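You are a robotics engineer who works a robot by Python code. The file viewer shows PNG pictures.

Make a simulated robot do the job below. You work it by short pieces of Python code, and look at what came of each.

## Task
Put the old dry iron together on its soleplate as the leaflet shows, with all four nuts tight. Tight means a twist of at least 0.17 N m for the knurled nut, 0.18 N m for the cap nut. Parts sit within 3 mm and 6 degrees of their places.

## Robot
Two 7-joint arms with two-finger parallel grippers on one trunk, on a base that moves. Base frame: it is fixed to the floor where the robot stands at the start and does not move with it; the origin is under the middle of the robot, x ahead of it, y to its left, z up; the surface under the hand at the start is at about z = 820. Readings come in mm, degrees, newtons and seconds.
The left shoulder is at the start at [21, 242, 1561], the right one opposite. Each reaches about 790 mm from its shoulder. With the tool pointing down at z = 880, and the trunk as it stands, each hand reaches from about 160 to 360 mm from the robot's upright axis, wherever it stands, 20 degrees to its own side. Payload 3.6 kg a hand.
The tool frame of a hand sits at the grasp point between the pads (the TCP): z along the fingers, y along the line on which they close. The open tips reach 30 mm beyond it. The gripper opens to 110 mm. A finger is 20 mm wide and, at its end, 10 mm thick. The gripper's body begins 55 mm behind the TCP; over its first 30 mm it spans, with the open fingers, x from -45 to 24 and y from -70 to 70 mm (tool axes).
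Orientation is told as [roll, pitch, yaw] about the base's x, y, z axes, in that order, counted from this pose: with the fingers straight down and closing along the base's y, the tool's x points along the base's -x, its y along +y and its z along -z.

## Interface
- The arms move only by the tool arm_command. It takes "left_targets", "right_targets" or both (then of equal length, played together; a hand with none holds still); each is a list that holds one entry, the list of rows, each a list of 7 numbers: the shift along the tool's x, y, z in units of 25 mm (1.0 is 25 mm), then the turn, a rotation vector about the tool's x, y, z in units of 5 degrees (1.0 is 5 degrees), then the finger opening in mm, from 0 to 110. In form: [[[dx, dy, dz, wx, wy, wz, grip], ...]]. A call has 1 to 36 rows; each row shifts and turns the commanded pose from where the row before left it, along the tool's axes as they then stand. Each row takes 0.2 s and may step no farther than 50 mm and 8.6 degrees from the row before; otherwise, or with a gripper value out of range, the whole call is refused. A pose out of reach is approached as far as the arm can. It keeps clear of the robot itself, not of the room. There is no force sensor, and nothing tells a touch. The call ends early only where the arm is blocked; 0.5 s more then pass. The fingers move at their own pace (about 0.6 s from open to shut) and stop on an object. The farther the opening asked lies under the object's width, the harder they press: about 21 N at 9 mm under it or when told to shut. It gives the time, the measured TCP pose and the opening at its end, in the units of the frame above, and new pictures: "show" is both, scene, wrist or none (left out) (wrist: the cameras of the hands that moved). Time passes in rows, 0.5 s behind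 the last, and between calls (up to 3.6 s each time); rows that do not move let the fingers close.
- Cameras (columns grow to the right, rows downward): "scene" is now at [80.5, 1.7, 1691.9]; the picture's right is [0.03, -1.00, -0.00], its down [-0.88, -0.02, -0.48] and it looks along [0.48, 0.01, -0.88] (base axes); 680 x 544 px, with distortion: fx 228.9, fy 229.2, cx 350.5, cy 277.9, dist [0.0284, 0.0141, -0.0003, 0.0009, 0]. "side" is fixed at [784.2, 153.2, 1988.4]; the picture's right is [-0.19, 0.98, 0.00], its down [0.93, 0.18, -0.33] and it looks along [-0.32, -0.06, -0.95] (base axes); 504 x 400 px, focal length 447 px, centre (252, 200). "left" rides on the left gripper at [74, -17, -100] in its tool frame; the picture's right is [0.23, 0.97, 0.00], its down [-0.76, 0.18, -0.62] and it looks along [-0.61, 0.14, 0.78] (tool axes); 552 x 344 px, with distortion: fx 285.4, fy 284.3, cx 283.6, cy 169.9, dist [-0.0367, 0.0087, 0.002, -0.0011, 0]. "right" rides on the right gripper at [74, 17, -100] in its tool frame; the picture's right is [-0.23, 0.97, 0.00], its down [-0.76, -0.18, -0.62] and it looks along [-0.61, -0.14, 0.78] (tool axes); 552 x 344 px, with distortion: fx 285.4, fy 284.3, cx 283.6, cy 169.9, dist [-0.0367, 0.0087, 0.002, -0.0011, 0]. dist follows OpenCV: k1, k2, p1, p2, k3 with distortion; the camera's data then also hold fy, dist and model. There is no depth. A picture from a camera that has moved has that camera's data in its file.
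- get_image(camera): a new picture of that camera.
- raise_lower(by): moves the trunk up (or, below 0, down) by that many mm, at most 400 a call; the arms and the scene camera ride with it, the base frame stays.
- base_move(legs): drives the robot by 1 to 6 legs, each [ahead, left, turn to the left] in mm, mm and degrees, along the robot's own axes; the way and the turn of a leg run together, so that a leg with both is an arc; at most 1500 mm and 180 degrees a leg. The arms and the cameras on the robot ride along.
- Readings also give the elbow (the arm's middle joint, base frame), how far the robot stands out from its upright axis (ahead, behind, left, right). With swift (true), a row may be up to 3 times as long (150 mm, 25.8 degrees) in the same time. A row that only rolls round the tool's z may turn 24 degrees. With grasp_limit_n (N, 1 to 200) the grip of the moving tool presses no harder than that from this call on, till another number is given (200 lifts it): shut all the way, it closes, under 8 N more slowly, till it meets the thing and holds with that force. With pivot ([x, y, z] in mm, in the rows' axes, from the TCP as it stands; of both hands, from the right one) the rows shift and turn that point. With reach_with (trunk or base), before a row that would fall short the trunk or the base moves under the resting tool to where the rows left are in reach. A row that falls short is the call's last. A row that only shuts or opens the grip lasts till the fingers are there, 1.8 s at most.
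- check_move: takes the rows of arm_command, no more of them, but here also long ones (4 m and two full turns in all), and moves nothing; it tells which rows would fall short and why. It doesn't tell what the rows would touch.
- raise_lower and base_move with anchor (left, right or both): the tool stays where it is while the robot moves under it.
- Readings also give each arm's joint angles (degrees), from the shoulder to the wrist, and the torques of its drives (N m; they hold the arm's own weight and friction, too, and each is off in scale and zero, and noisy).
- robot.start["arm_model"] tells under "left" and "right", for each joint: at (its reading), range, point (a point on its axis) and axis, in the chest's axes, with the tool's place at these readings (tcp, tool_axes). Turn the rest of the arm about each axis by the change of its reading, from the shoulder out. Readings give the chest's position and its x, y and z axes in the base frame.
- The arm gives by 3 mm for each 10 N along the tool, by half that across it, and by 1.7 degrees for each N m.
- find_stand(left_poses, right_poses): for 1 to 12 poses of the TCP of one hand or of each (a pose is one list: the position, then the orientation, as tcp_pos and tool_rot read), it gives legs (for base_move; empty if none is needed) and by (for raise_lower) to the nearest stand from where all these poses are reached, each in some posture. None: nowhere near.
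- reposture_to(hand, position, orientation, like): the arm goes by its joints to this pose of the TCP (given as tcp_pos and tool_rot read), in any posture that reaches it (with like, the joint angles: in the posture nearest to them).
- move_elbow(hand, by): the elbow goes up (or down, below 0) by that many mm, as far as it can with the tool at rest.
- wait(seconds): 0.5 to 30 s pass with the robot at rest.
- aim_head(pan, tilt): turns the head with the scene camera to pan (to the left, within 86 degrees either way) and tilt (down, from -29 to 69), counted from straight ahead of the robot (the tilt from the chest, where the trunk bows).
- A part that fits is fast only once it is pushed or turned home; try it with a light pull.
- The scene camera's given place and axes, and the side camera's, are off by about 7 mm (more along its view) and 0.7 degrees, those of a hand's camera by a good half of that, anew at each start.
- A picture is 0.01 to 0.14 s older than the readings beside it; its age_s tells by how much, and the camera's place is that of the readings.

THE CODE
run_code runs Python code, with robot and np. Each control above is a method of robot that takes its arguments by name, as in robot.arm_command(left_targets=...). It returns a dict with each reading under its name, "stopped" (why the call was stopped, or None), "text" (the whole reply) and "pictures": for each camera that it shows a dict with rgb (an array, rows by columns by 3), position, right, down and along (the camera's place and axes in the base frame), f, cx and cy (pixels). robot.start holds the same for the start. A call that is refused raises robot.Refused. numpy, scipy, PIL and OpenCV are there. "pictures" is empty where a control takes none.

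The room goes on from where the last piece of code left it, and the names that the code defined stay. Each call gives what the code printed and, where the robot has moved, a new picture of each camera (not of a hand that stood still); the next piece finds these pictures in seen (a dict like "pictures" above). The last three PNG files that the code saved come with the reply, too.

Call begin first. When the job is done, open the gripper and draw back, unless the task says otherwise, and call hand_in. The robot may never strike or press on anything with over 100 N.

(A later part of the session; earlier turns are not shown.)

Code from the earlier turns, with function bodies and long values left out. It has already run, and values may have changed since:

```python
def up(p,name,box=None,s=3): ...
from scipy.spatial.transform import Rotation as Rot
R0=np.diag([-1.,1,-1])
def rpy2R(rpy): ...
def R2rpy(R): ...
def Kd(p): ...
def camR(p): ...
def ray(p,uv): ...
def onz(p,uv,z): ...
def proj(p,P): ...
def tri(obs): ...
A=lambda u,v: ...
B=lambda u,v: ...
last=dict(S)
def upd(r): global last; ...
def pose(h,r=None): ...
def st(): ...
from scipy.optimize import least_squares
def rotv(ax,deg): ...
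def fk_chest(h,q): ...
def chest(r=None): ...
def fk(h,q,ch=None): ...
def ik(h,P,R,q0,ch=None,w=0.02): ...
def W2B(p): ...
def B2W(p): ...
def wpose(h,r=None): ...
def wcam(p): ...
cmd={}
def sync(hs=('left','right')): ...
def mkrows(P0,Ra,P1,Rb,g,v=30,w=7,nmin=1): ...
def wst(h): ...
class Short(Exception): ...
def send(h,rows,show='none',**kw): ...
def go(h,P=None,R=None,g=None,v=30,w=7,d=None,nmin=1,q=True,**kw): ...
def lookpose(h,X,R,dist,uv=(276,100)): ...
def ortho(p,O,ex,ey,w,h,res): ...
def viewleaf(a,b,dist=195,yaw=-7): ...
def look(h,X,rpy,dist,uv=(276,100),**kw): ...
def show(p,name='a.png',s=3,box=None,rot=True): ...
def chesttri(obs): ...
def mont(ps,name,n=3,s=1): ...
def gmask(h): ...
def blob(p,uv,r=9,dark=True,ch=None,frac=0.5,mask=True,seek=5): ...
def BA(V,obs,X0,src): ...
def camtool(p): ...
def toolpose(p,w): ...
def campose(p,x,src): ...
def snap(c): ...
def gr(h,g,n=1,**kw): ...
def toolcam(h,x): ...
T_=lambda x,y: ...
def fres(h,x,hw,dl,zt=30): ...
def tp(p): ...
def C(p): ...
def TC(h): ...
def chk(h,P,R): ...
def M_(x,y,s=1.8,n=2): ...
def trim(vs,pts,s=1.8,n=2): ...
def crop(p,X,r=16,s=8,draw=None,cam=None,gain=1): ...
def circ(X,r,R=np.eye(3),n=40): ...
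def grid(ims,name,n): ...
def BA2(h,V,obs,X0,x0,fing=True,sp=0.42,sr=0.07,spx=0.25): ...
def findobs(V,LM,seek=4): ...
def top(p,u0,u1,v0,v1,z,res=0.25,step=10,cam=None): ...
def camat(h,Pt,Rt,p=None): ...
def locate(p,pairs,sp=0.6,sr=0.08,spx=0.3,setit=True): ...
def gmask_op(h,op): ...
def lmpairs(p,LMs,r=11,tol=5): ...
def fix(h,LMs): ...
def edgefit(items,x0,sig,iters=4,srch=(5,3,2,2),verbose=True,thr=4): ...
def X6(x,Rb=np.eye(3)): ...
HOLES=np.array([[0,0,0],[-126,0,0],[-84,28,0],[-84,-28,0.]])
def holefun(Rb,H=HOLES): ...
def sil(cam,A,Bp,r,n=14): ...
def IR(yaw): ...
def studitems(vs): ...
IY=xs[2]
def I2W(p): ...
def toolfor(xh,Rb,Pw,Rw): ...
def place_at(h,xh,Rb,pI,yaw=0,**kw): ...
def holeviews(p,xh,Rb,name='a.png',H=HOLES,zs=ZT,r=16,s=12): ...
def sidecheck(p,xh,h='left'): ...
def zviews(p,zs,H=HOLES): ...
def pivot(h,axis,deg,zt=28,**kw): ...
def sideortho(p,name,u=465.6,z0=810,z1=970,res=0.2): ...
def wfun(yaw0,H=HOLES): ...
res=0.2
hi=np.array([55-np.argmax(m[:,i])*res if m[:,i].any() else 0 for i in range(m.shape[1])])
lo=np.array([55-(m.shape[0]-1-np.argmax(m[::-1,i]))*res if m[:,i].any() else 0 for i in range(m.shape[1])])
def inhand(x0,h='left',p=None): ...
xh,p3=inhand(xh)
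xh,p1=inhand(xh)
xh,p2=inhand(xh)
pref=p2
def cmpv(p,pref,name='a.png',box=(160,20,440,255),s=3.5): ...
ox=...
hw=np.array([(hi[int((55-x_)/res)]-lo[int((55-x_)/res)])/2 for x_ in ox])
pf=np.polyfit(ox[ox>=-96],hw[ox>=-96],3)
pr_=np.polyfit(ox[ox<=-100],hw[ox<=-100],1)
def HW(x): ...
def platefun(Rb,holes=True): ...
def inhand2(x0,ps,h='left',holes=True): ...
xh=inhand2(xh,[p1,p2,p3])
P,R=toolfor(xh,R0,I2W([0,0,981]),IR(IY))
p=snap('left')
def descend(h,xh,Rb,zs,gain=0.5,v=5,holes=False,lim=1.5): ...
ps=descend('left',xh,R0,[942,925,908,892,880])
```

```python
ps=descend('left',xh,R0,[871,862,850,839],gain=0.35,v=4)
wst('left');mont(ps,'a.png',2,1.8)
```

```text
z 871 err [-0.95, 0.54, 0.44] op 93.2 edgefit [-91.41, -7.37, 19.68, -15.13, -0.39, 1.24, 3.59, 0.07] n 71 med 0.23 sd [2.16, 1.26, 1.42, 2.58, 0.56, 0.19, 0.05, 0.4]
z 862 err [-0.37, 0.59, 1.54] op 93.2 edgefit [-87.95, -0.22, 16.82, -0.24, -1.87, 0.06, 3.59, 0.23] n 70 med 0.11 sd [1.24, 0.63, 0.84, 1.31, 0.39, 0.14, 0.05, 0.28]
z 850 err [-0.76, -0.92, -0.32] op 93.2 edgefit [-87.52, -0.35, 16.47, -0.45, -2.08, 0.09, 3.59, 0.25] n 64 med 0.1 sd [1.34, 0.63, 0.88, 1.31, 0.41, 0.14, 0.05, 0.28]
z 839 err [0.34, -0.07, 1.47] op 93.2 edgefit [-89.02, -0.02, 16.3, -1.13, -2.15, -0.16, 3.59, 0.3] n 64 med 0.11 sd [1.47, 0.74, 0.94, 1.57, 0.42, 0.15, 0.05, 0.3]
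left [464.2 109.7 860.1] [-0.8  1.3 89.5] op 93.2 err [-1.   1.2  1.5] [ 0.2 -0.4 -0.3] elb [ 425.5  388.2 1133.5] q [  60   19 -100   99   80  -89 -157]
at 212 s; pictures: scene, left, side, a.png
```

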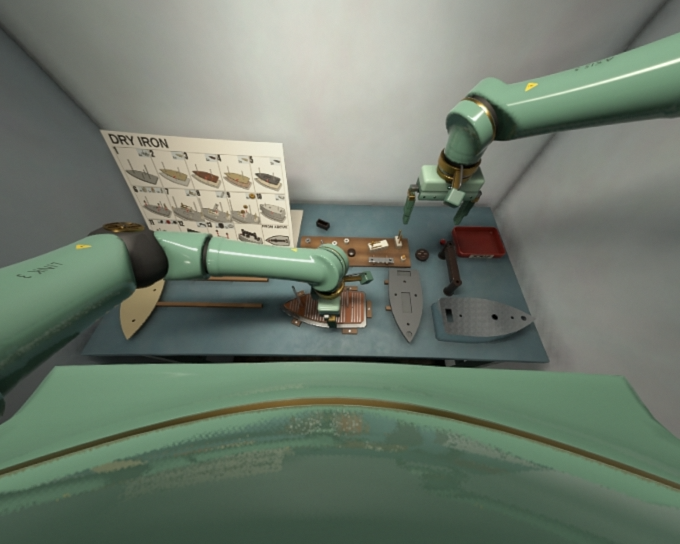

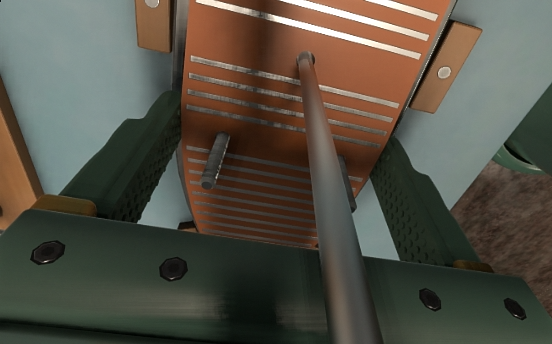

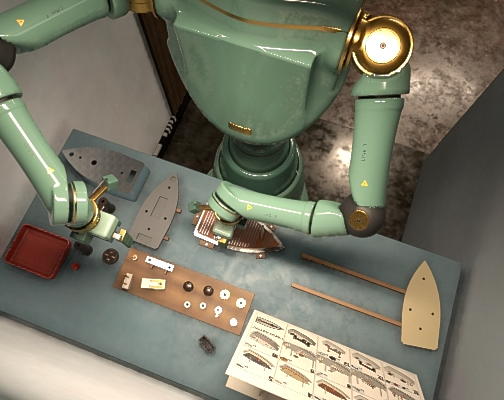

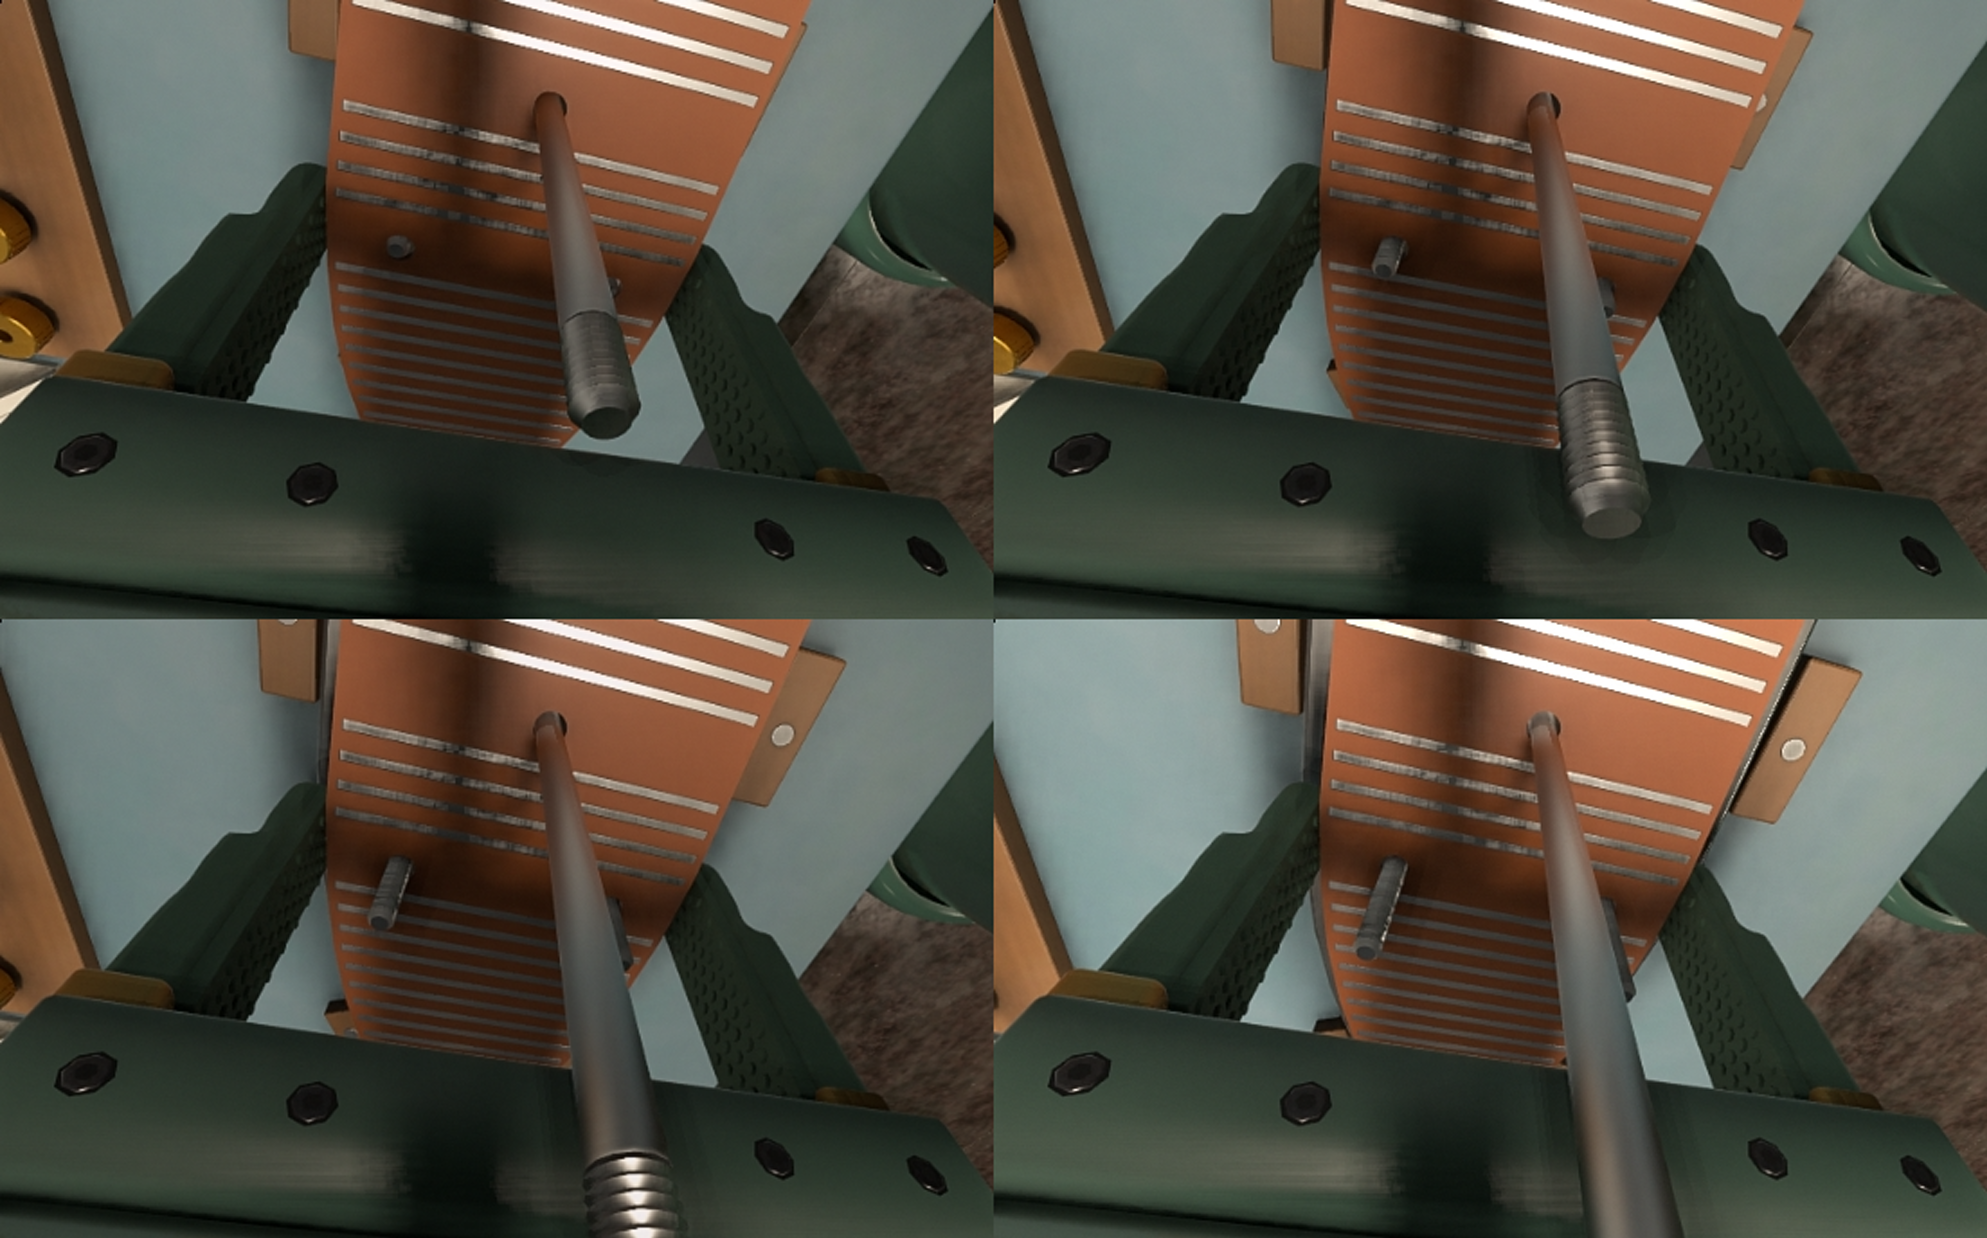

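```python
gr('left',103,n=2);pr=snap('left')
go('left',d=[0,0,145],v=18)
go('left',[490,260,1005],[0,0,-180],g=110)
go('left',[500,500,990],[0,0,-150])
pb=look('left',[500,620,834],[0,0,-140],230)
go('left',[495,625,935],[0,0,-180]);pb2=snap('left')
grid([top(pb,360,620,520,760,833.6,0.26),top(pb2,360,620,520,760,833.6,0.26)],'a.png',2);show(pr,'b.png',2)
```

```text
opening 103.0
left [ 462.8  108.8 1004.3] [-0.5  1.5 89.6] op 103.0 err [-2.4  0.3  0.7] [ 0.  -0.1 -0.2] elb [ 461.5  403.1 1226.3] q [  78   22  -96  116  103 -102 -143]
left [ 489.3  262.  1007. ] [   0.1    0.5 -179.7] op 110.1 err [-0.7  2.   2. ] [-0.1 -0.5  0.3] elb [ 394.6  526.6 1261.7] q [ 82  49 -99 124 102 -95 -75]
left [497.9 499.5 990.8] [   0.1    0.1 -150.1] op 110.1 err [-2.1 -0.5  0.8] [-0.  -0.1 -0.1] elb [ 247.6  613.7 1279.5] q [ 77  80 -95 110 104 -84 -95]
left [516.  634.3 943.6] [   0.2    0.3 -140. ] op 110.1 err [-1.   1.4  0.9] [ 0.  -0.4 -0. ] elb [ 261.   612.7 1270. ] q [  73   78  -98   79  111  -72 -119]
left [495.9 627.  936.2] [  0.    0.2 180. ] op 110.1 err [0.9 2.  1.2] [ 0.  -0.2 -0. ] elb [ 246.5  614.  1271.1] q [  68   81  -95   84  108  -70 -157]
at 224 s; pictures: scene, left, side, a.png, b.png
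```

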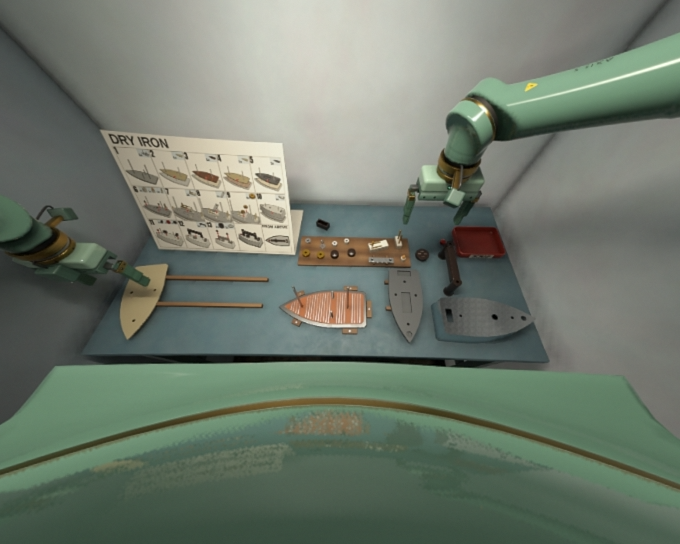

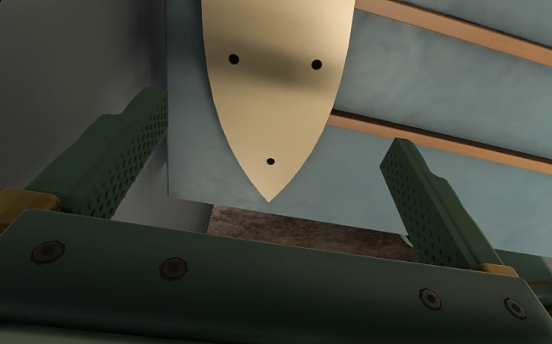

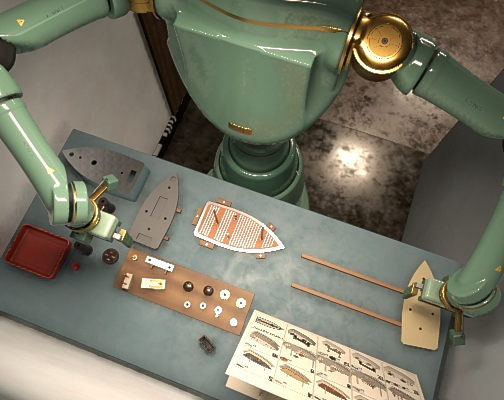

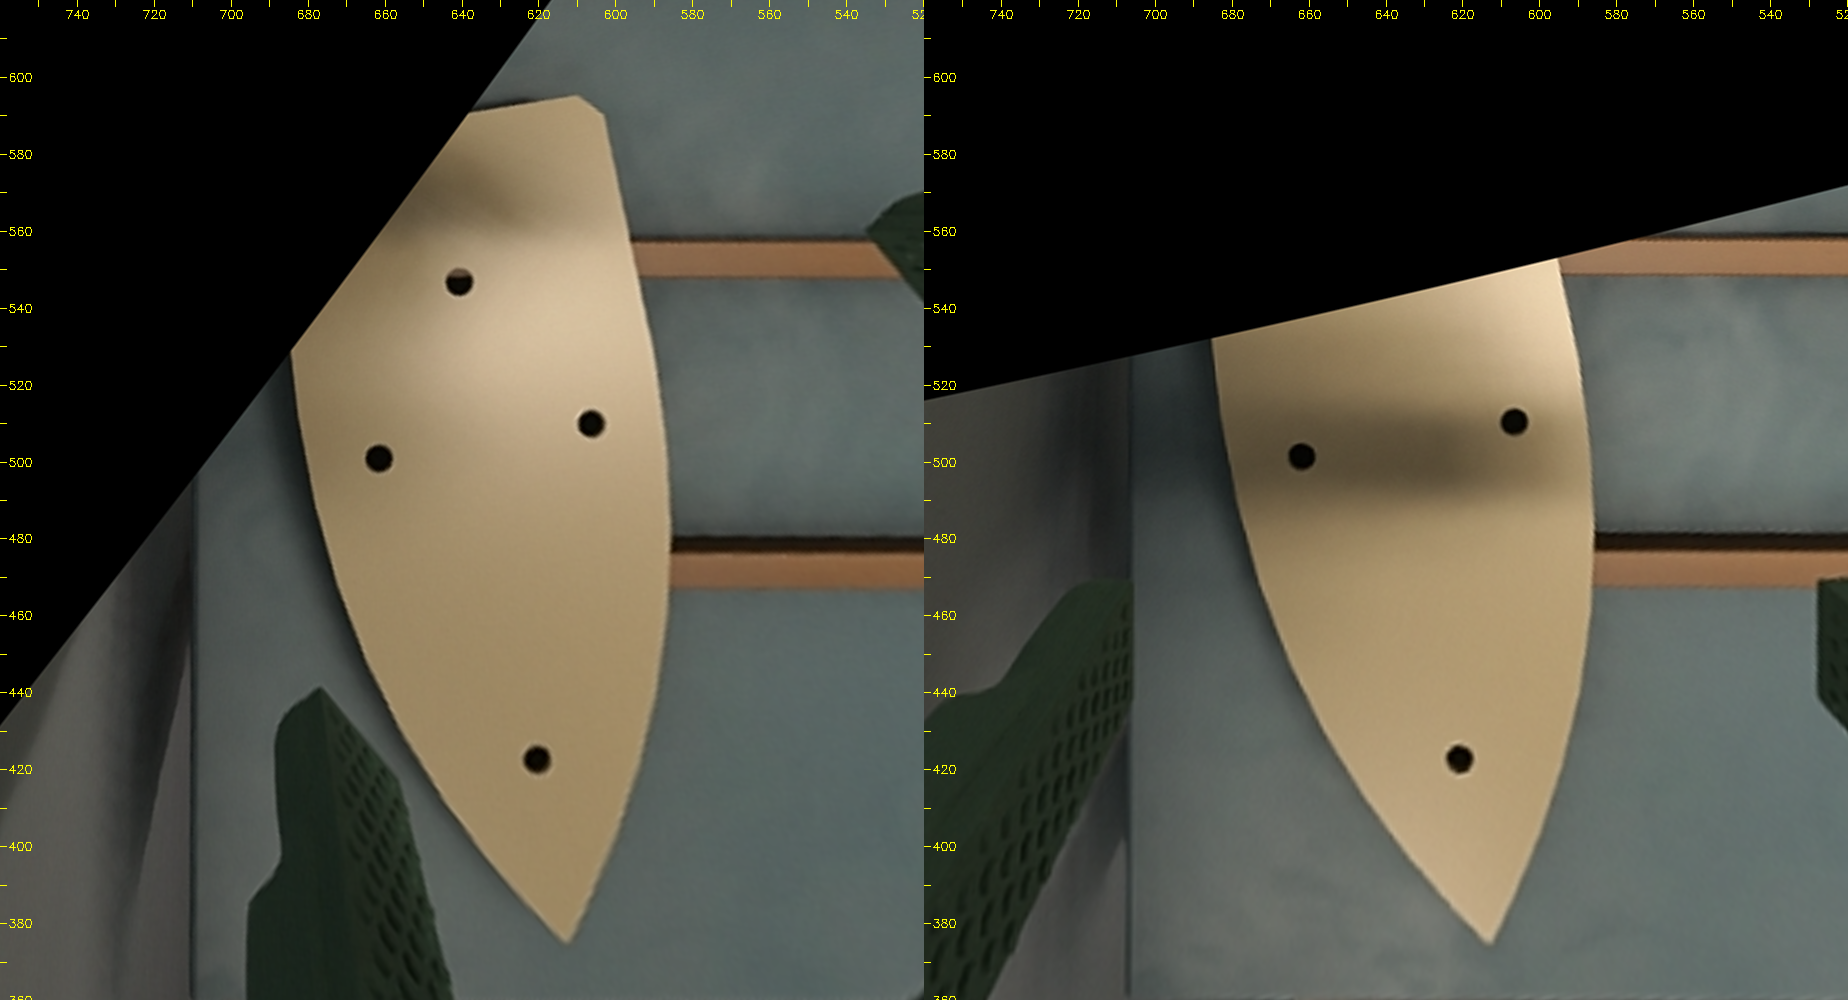

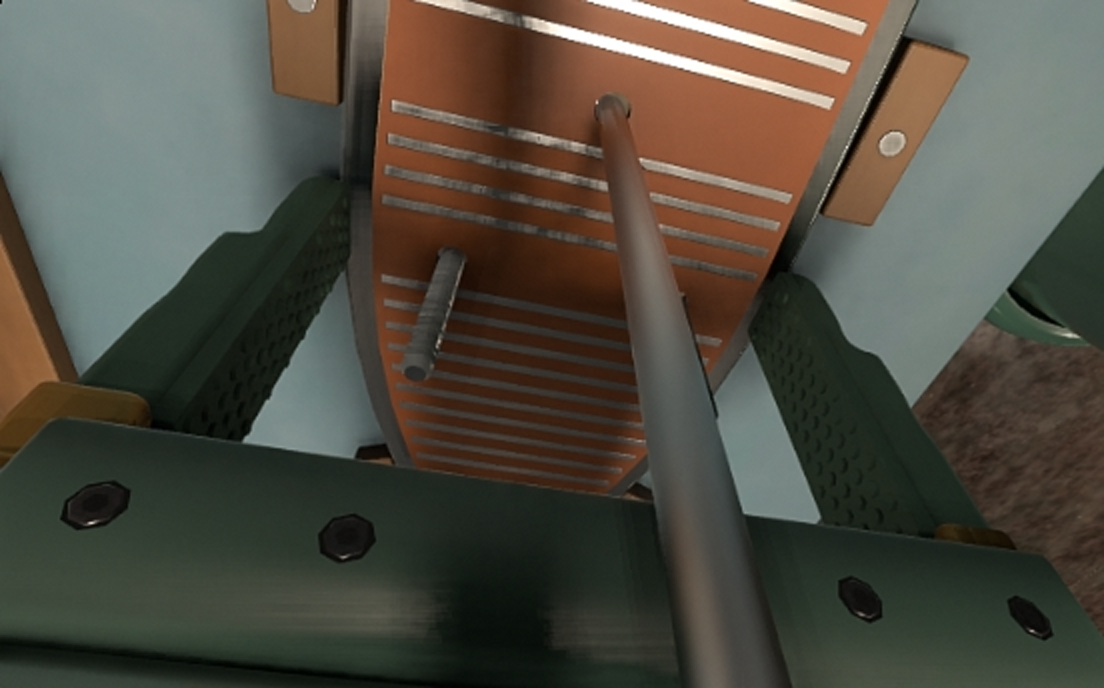

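```python
its=[(p['rgb'],C(p),gmask_op('left',110),platefun(IR(180))) for p in(pb,pb2)]
xe=edgefit(its,[422.7,620.3,833.6,0,0,9.4,3.6,0],[3,3,1,.5,.5,1,.1,.3])
Pe,Re=X6(xe,IR(180));LE={'e%d'%i:Pe+Re@h-[0,0,.3] for i,h in enumerate(HOLES)}
Pg=Pe+Re@[-87,0,0];yw=-180+xe[5]
go('left',[Pg[0],Pg[1],900],[0,0,yw],g=104);p=fix('left',LE)
go('left',[Pg[0],Pg[1],872],[0,0,yw],v=15);p=fix('left',LE)
go('left',[Pg[0],Pg[1],854],[0,0,yw],v=6);p0=fix('left',LE)
gr('left',0,grasp_limit_n=200)
xh,p1=inhand([-87,0,20,0,0,0,3.6])
go('left',d=[0,0,14],v=4);p2=snap('left');xh=inhand2(xh,[p1]);inhand2(xh,[p2])
for i in range(2):
    go('left',d=[0,0,15],v=15,q=False);go('left',d=[0,0,-15],v=15,q=False)
p3=snap('left');inhand2(xh,[p3]);pref=p2
mont([p0,p1,p2,p3],'a.png',2,1.5)
```

```text
edgefit [422.81, 620.67, 834.02, 0.44, -0.01, 9.21, 3.48, 0.16] n 477 med 0.13 sd [0.07, 0.06, 0.14, 0.18, 0.08, 0.03, 0.03, 0.05]
left [509.7 635.8 900. ] [   0.1    0.1 -171.3] op 103.9 err [ 1.   1.2 -0. ] [-0.1 -0.1 -0.5] elb [ 270.1  604.  1250.9] q [  64   74  -96   74  110  -65 -154]
locate n 4 shift [0.09, 0.35, 0.52, 0.01, 0.0, 0.03] res 0.59 -> [509.45, 635.5, 900.11] [0.1, 0.15, -171.2]
left [509.1 634.5 871.8] [   0.2    0.1 -170.7] op 103.9 err [ 0.4 -0.1 -0.2] [-0.2 -0.1  0.1] elb [ 282.3  595.7 1236.2] q [  64   71 -100   70  111  -60 -157]
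locate n 3 shift [-0.2, 0.3, 1.0, 0.01, 0.02, 0.0] res 0.61 -> [509.51, 633.1, 872.68] [0.22, 0.12, -170.69]
left [508.  636.2 852.3] [  -0.3    0.1 -170.8] op 103.9 err [-0.7  1.7 -1.7] [ 0.3 -0.1 -0. ] elb [ 287.7  593.  1226.6] q [  61   69  -99   67  110  -57 -158]
locate n 3 shift [0.34, -0.34, 0.84, 0.01, 0.02, 0.01] res 0.64 -> [507.82, 635.15, 853.82] [-0.35, 0.12, -170.8]
opening 93.1
edgefit [-86.32, 0.06, 19.19, 0.45, -0.12, -0.13, 3.59] n 96 med 0.08 sd [0.12, 0.15, 0.5, 0.18, 0.4, 0.09, 0.02]
left [507.  634.9 868.8] [  -0.4    0.1 -170.7] op 93.1 err [-0.9 -0.3  1. ] [0.  0.  0.1] elb [ 284.1  595.9 1237.6] q [  63   71  -99   70  110  -60 -156]
edgefit [-86.31, 0.09, 19.24, 0.35, -0.07, -0.15, 3.6, 0.26] n 175 med 0.07 sd [0.08, 0.08, 0.15, 0.1, 0.08, 0.04, 0.02, 0.07]
edgefit [-86.32, 0.07, 19.25, 0.32, -0.06, -0.14, 3.59, 0.25] n 175 med 0.09 sd [0.08, 0.08, 0.16, 0.11, 0.08, 0.04, 0.02, 0.07]
edgefit [-86.33, 0.07, 19.27, 0.31, -0.06, -0.14, 3.59, 0.25] n 175 med 0.08 sd [0.08, 0.08, 0.16, 0.11, 0.08, 0.04, 0.02, 0.07]
at 232 s; pictures: scene, left, side, a.png
```

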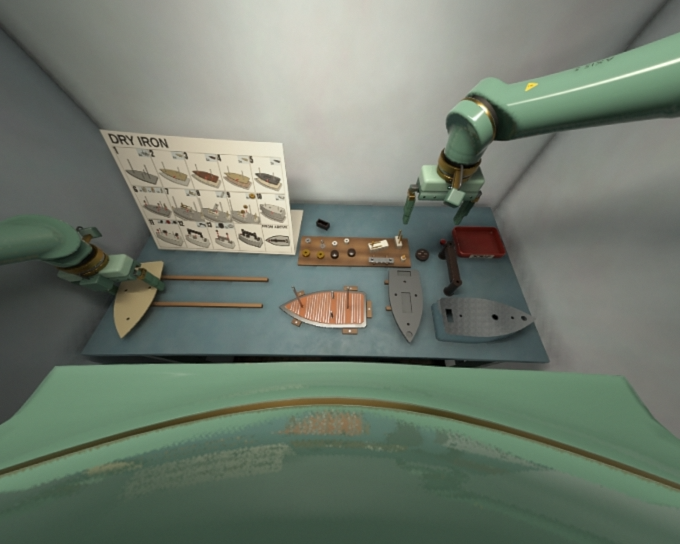

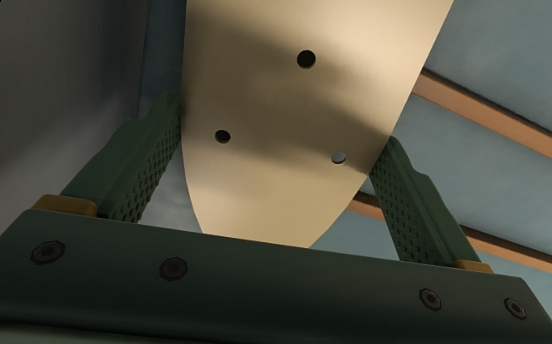

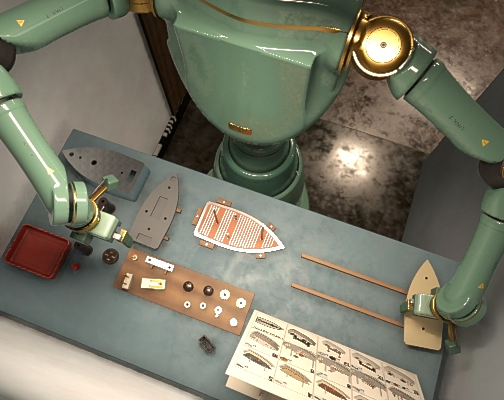

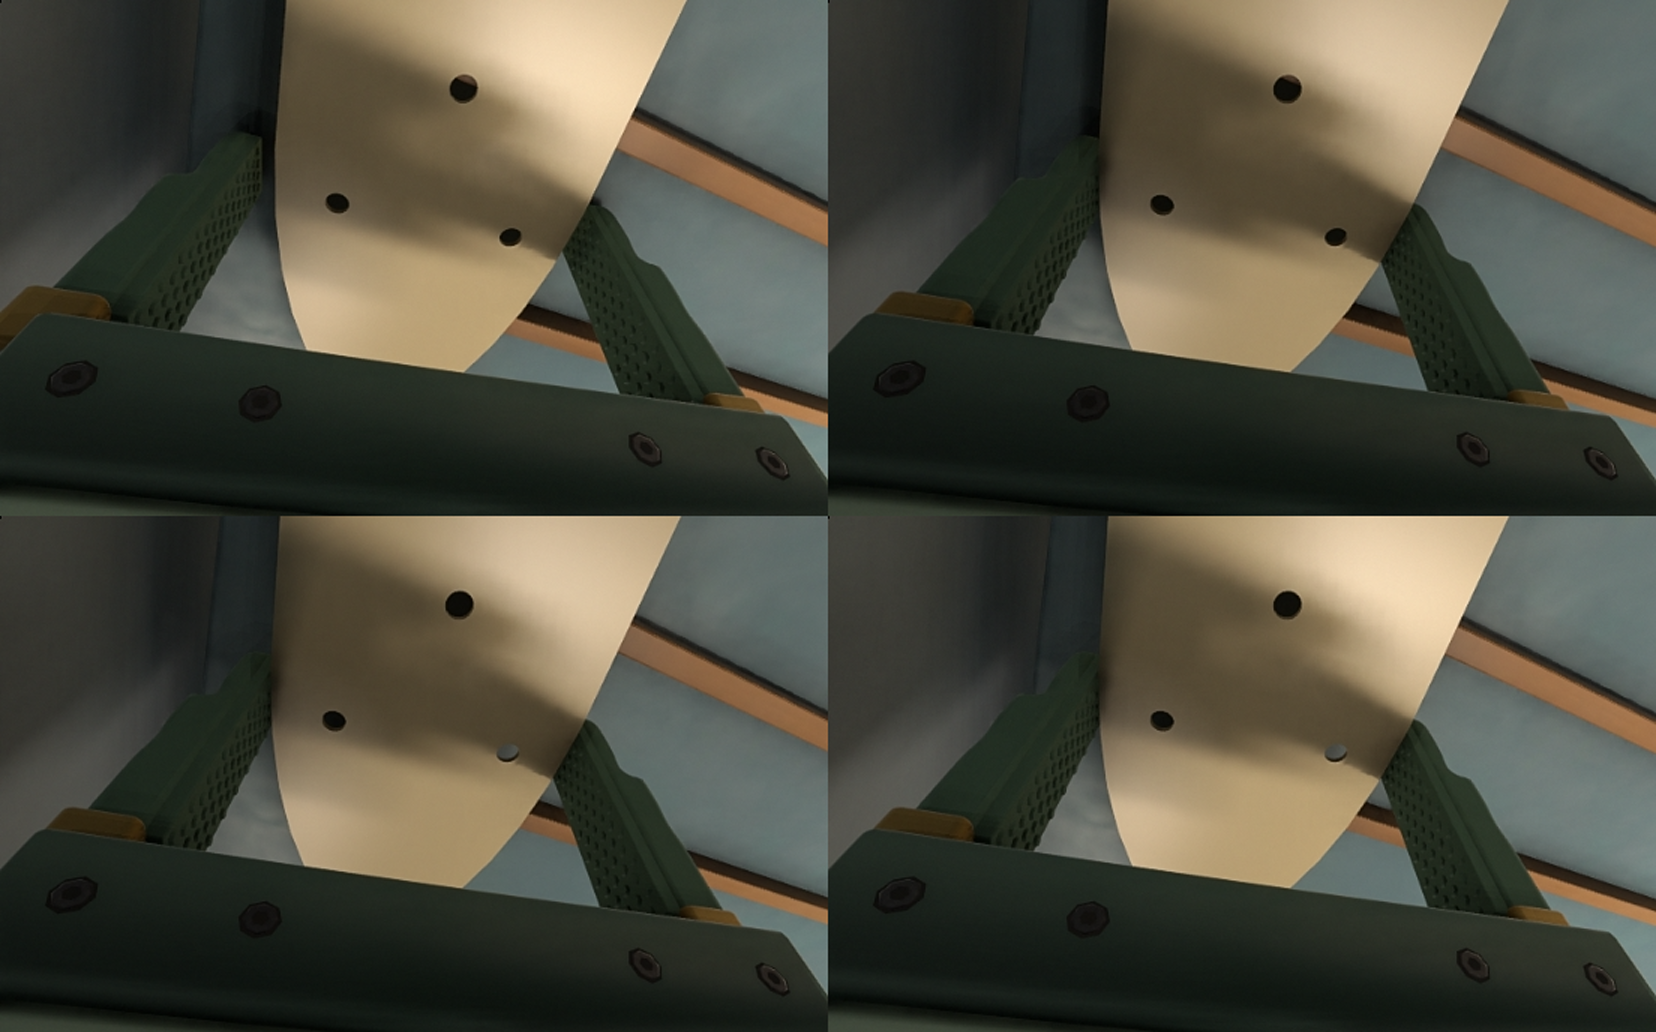

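```python
go('left',[503,400,880],[0,0,-180],v=14);p=snap('left');inhand2(xh,[p],holes=False)
go('left',[500,380,1000],v=10);p=snap('left');inhand2(xh,[p],holes=False)
assert last['left_opening']>92
P,R=toolfor(xh,R0,I2W([0,0,980]),IR(IY))
go('left',P,R,v=12,w=4.5);p=snap('left');inhand2(xh,[p])
cmd['left']=tp(p)
place_at('left',xh,R0,[0,0,963.5],v=5)
p=snap('left');holeviews(p,xh,R0)
```

```text
left [502.6 399.6 880. ] [   0.    -0.4 -179.7] op 93.1 err [-0.4 -0.4 -0. ] [-0.   0.4  0.3] elb [ 330.4  571.4 1228.7] q [  70   61 -105  104   87  -70 -109]
edgefit [-86.71, 0.29, 19.35, 0.67, 0.11, -0.21, 3.6, 0.19] n 79 med 0.06 sd [1.14, 0.64, 0.81, 1.28, 0.37, 0.15, 0.05, 0.28]
left [ 500.9  381.3 1000.9] [   0.    -0.3 -179.7] op 93.1 err [0.9 1.3 0.9] [-0.   0.3  0.3] elb [ 318.8  587.4 1274.2] q [  83   67 -101  119  103  -89  -99]
edgefit [-86.76, 0.31, 19.3, 0.64, 0.11, -0.23, 3.6, 0.19] n 79 med 0.08 sd [1.14, 0.64, 0.81, 1.27, 0.37, 0.15, 0.05, 0.29]
left [467.8 108.8 999. ] [ 0.7 -0.1 90.1] op 92.9 err [ 2.4 -0.2 -0.3] [0.2 0.3 0.5] elb [ 463.8  397.6 1236.2] q [  80   21  -99  114  104  -99 -144]
edgefit [-86.98, 0.75, 27.34, 0.84, 3.57, -0.45, 3.59, 0.28] n 91 med 0.22 sd [0.2, 0.21, 0.36, 0.36, 0.12, 0.08, 0.05, 0.19]
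left [462.5 109.1 983.1] [ 0.1  0.3 89.3] op 92.9 err [-2.9  0.1  0.3] [-0.2 -0.3 -0.3] elb [ 463.9  396.6 1224.7] q [  78   21 -100  114  100  -98 -146]
hole-stud [-2.12, -0.47, 5.48]
hole-stud [-2.88, -0.46, 6.05]
hole-stud [-2.63, -0.3, 89.78]
hole-stud [-2.63, -0.63, 89.93]
at 245 s; pictures: scene, left, side, a.png
```

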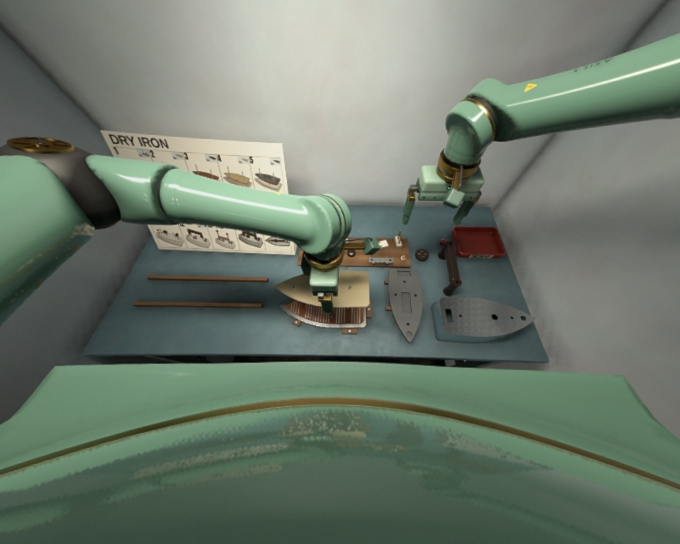

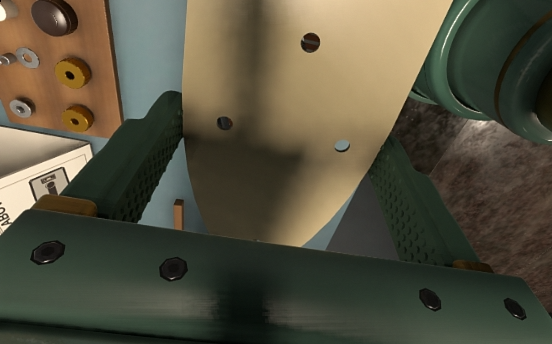

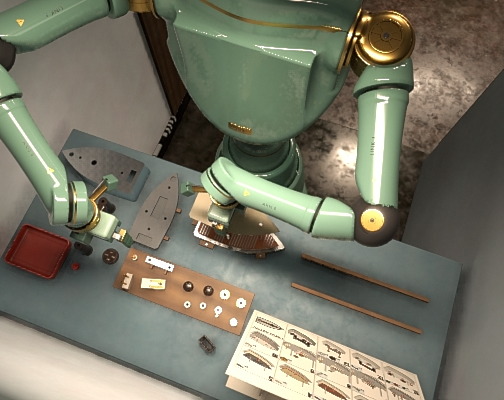

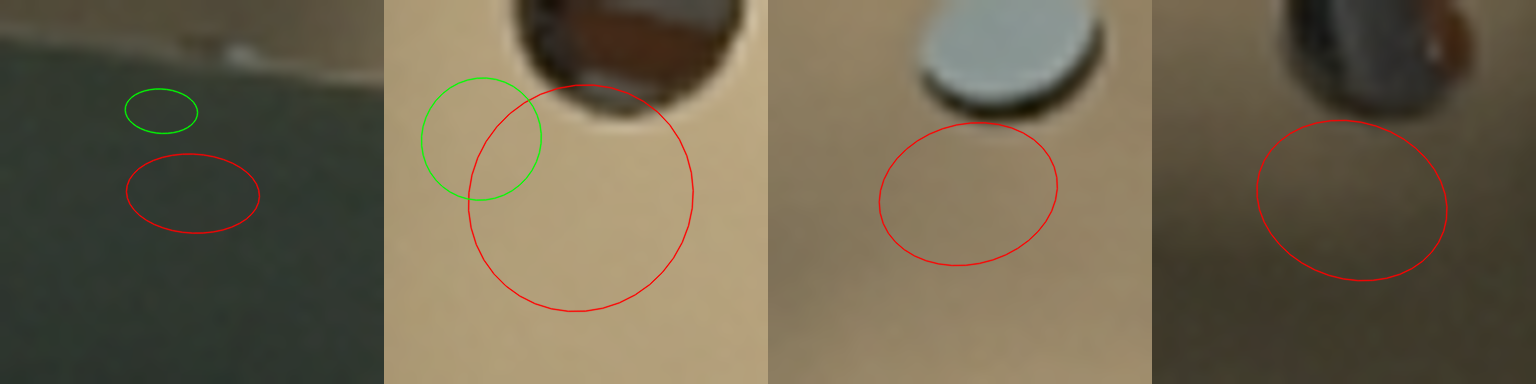

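```python
pa_=p
go('left',d=[0,0,10],v=5);p=snap('left')
for pp in(pa_,p):
    uv=np.array([blob(pp,q,r=14,mask=False,seek=1,ch=[1.5,0,-.5]) for q in[(311,43),(342,146),(225,123)]],dtype=object);print(uv)
def pnp(uvs,H,x0,Rb,h='left',sig=[10,3,5,3,5,3]):
    x0=np.array(x0[:6],float)
    def f(x):
        P,R=X6(x,Rb);return np.r_[((proj(TC(h),P+H@R.T)-uvs)/0.4).ravel(),(x-x0)/sig]
    return least_squares(f,x0).x
x1=pnp(np.array([(310.8,42.8),(342,146),(225,123)]),HOLES[1:],xh,R0);print(x1)
xa=inhand2(np.r_[x1,3.6,.25],[pa_]);xb=inhand2(np.r_[x1,3.6,.25],[p])
holeviews(p,xb,R0)
```

```text
left [463.  111.1 992.7] [ 0.1  0.4 89.2] op 92.9 err [-2.4  2.2 -0.1] [-0.3 -0.2 -0.4] elb [ 463.1  397.2 1226.6] q [  79   22  -99  115  102  -99 -145]
[[310.0278508310541 42.39256785188302]
 [341.5430185399768 146.10346658941677]
 [223.7385993485342 123.27066368078175]]
[[309.88988400739066 42.32885957708889]
 [341.63245975657634 146.02527483313702]
 [224.21806167400882 123.17997430249633]]
[-80.7   0.   21.1   0.3  -0.4   0.1]
edgefit [-80.39, 0.07, 21.98, 0.26, 0.43, -0.11, 3.6, 0.3] n 177 med 0.1 sd [0.07, 0.08, 0.15, 0.11, 0.08, 0.04, 0.02, 0.07]
edgefit [-80.37, 0.02, 21.88, 0.25, 0.41, -0.09, 3.6, 0.27] n 177 med 0.09 sd [0.07, 0.08, 0.15, 0.11, 0.08, 0.04, 0.02, 0.07]
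hole-stud [-1.01, -4.83, 12.52]
hole-stud [-2.13, -4.81, 14.36]
hole-stud [-1.75, -4.57, 97.7]
hole-stud [-1.76, -5.06, 97.78]
at 246 s; pictures: scene, left, side, a.png
```

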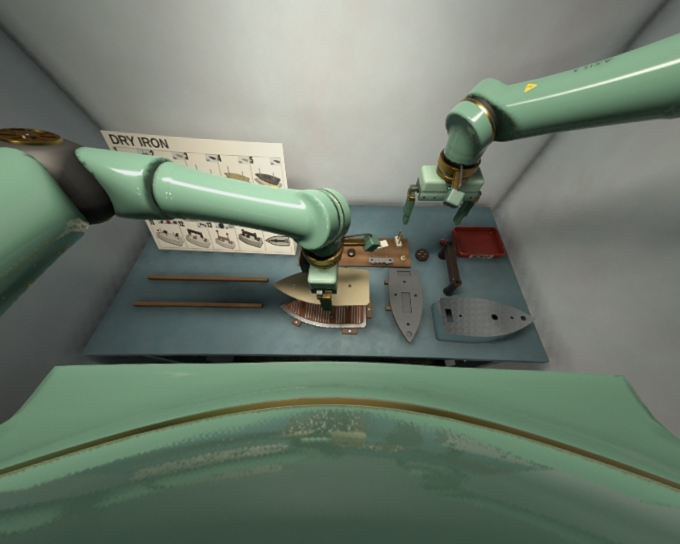

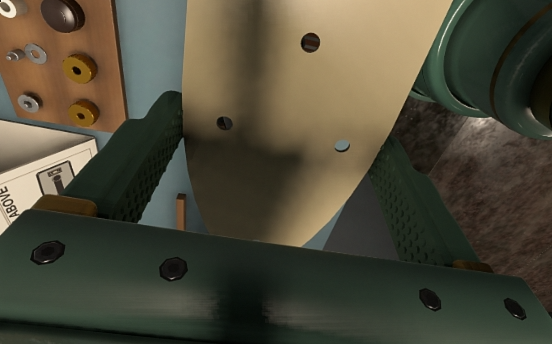

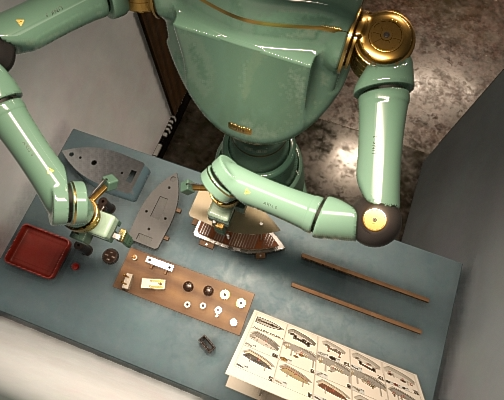

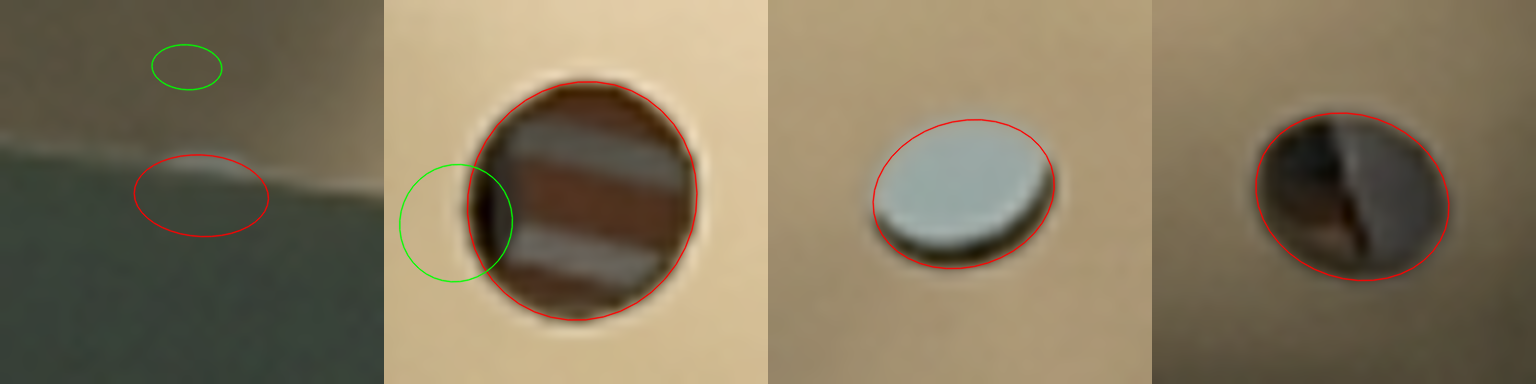

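```python
xh=xb;pref=p
cmd['left']=tp(p)
def settle(h,P,R,n=3,tol=0.6,rtol=0.25,gain=0.7,v=5,dz=0):
    for i in range(n):
        go(h,P,R,v=v,q=False);p=snap(h);Pm,Rm=tp(p);e=Pm-P;er=Rot.from_matrix(Rm@R.T).as_rotvec()
        print(' settle',e.round(2).tolist(),np.degrees(er).round(2).tolist())
        if np.abs(e[:2]).max()<tol and abs(e[2])<2*tol and np.abs(np.degrees(er)).max()<rtol:break
        if i<n-1:cmd[h]=(P+gain*e,Rot.from_rotvec(gain*er).as_matrix()@R)
    return p
p=settle('left',*toolfor(xh,R0,I2W([0,0,967]),IR(IY)))
p=settle('left',*toolfor(xh,R0,I2W([0,0,962]),IR(IY)),n=2);inhand2(xh,[p])
holeviews(p,xh,R0)
```

```text
settle [-0.26, 0.05, -0.59] [0.16, 0.06, -0.0]
 settle [0.5, -0.48, 0.11] [0.18, 0.0, -0.06]
edgefit [-80.39, 0.06, 21.96, 0.26, 0.43, -0.1, 3.61, 0.3] n 178 med 0.1 sd [0.07, 0.08, 0.15, 0.11, 0.08, 0.04, 0.02, 0.07]
hole-stud [0.58, -0.41, 4.36]
hole-stud [0.46, -0.41, 3.97]
hole-stud [0.5, -0.38, 88.1]
hole-stud [0.5, -0.44, 88.1]
at 247 s; pictures: scene, left, side, a.png
```

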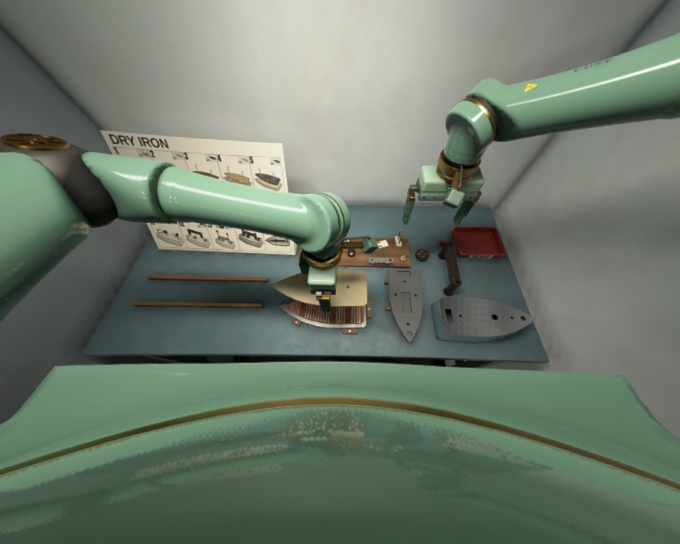

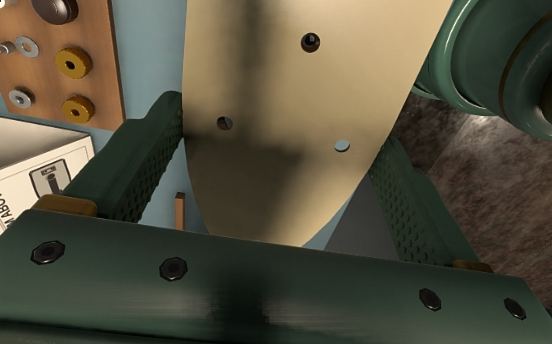

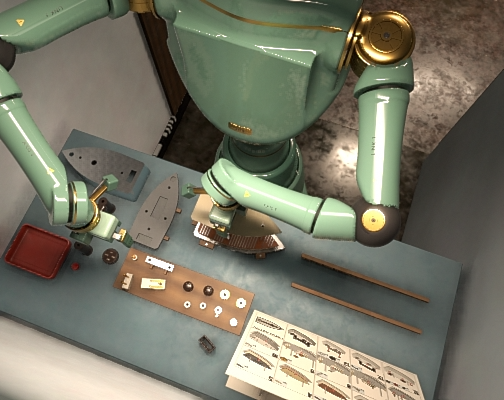

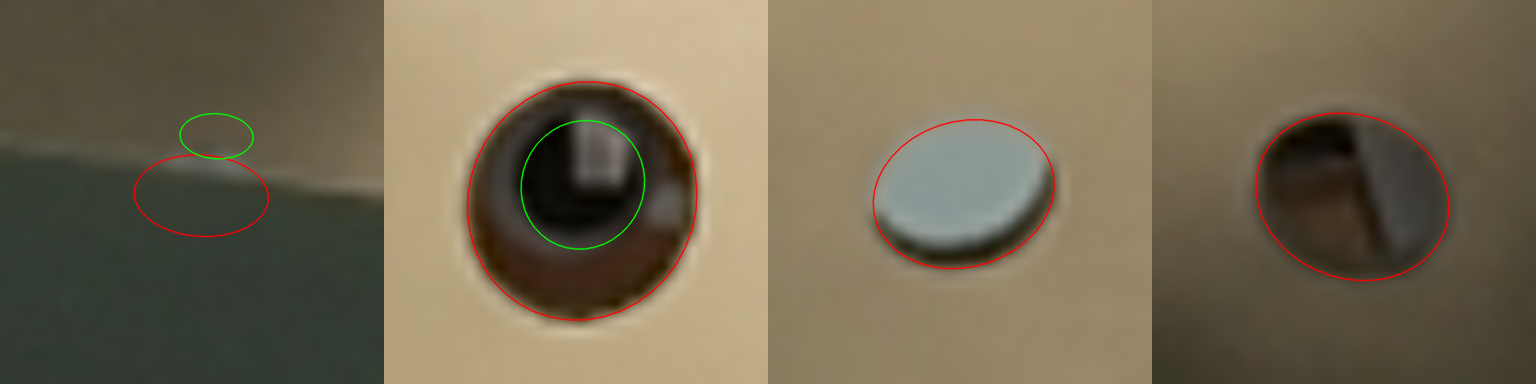

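```python
ps=descend('left',xh,R0,[954,940,924,908,892,880,871,860,850,841],gain=0.3,v=4)
wst('left');mont(ps[::-1][:4],'a.png',2,1.5)
```

```text
z 954 err [0.37, 1.14, 0.19] op 92.9 edgefit [-79.01, -0.0, 21.06, 0.59, -0.01, 0.01, 3.6, 0.3] n 81 med 0.13 sd [1.31, 0.65, 0.91, 1.36, 0.45, 0.16, 0.05, 0.28]
z 940 err [0.21, 0.04, -0.03] op 92.9 edgefit [-80.28, 0.04, 21.65, 0.48, 0.39, -0.07, 3.6, 0.2] n 82 med 0.08 sd [1.07, 0.63, 0.8, 1.29, 0.38, 0.16, 0.05, 0.29]
z 924 err [-0.04, 0.44, -0.1] op 92.9 edgefit [-80.41, 0.07, 21.76, 0.51, 0.47, -0.09, 3.6, 0.19] n 82 med 0.07 sd [1.07, 0.63, 0.8, 1.29, 0.38, 0.16, 0.05, 0.29]
z 908 err [1.03, -0.38, 0.23] op 92.9 edgefit [-80.44, 0.08, 21.81, 0.49, 0.47, -0.1, 3.6, 0.2] n 81 med 0.09 sd [1.09, 0.63, 0.8, 1.29, 0.39, 0.16, 0.05, 0.28]
z 892 err [1.91, 0.03, 0.6] op 92.9 edgefit [-80.38, 0.06, 21.77, 0.47, 0.44, -0.09, 3.6, 0.2] n 83 med 0.08 sd [1.07, 0.62, 0.79, 1.28, 0.38, 0.16, 0.05, 0.28]
z 880 err [0.52, 1.31, 0.66] op 92.9 edgefit [-80.37, 0.08, 21.8, 0.48, 0.46, -0.1, 3.6, 0.21] n 82 med 0.08 sd [1.1, 0.62, 0.8, 1.29, 0.39, 0.16, 0.05, 0.28]
z 871 err [0.71, 0.13, 0.54] op 92.9 edgefit [-80.83, 0.02, 22.02, 0.33, 0.57, -0.1, 3.6, 0.21] n 82 med 0.11 sd [1.09, 0.62, 0.8, 1.29, 0.39, 0.16, 0.05, 0.28]
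z 860 err [0.12, 0.65, -0.54] op 92.9 edgefit [-80.9, -0.0, 22.0, 0.12, 0.53, -0.11, 3.6, 0.22] n 72 med 0.08 sd [1.12, 0.63, 0.8, 1.31, 0.39, 0.16, 0.05, 0.28]
z 850 err [-0.25, 0.42, -0.55] op 92.9 edgefit [-80.49, -0.01, 21.86, 0.32, 0.45, -0.07, 3.6, 0.24] n 71 med 0.09 sd [1.1, 0.62, 0.8, 1.3, 0.38, 0.16, 0.05, 0.28]
z 841 err [-0.79, -0.17, 1.25] op 92.9 edgefit [-80.62, -0.14, 21.89, 0.18, 0.54, -0.04, 3.6, 0.17] n 70 med 0.12 sd [1.13, 0.63, 0.84, 1.32, 0.39, 0.16, 0.05, 0.3]
left [464.4 114.9 863.6] [-0.  -0.6 89.7] op 92.9 err [-0.8  0.2  1.3] [ 0.2 -0.3  0. ] elb [ 431.7  383.8 1151.4] q [  64   19 -104   99   83  -88 -156]
at 258 s; pictures: scene, left, side, a.png
```

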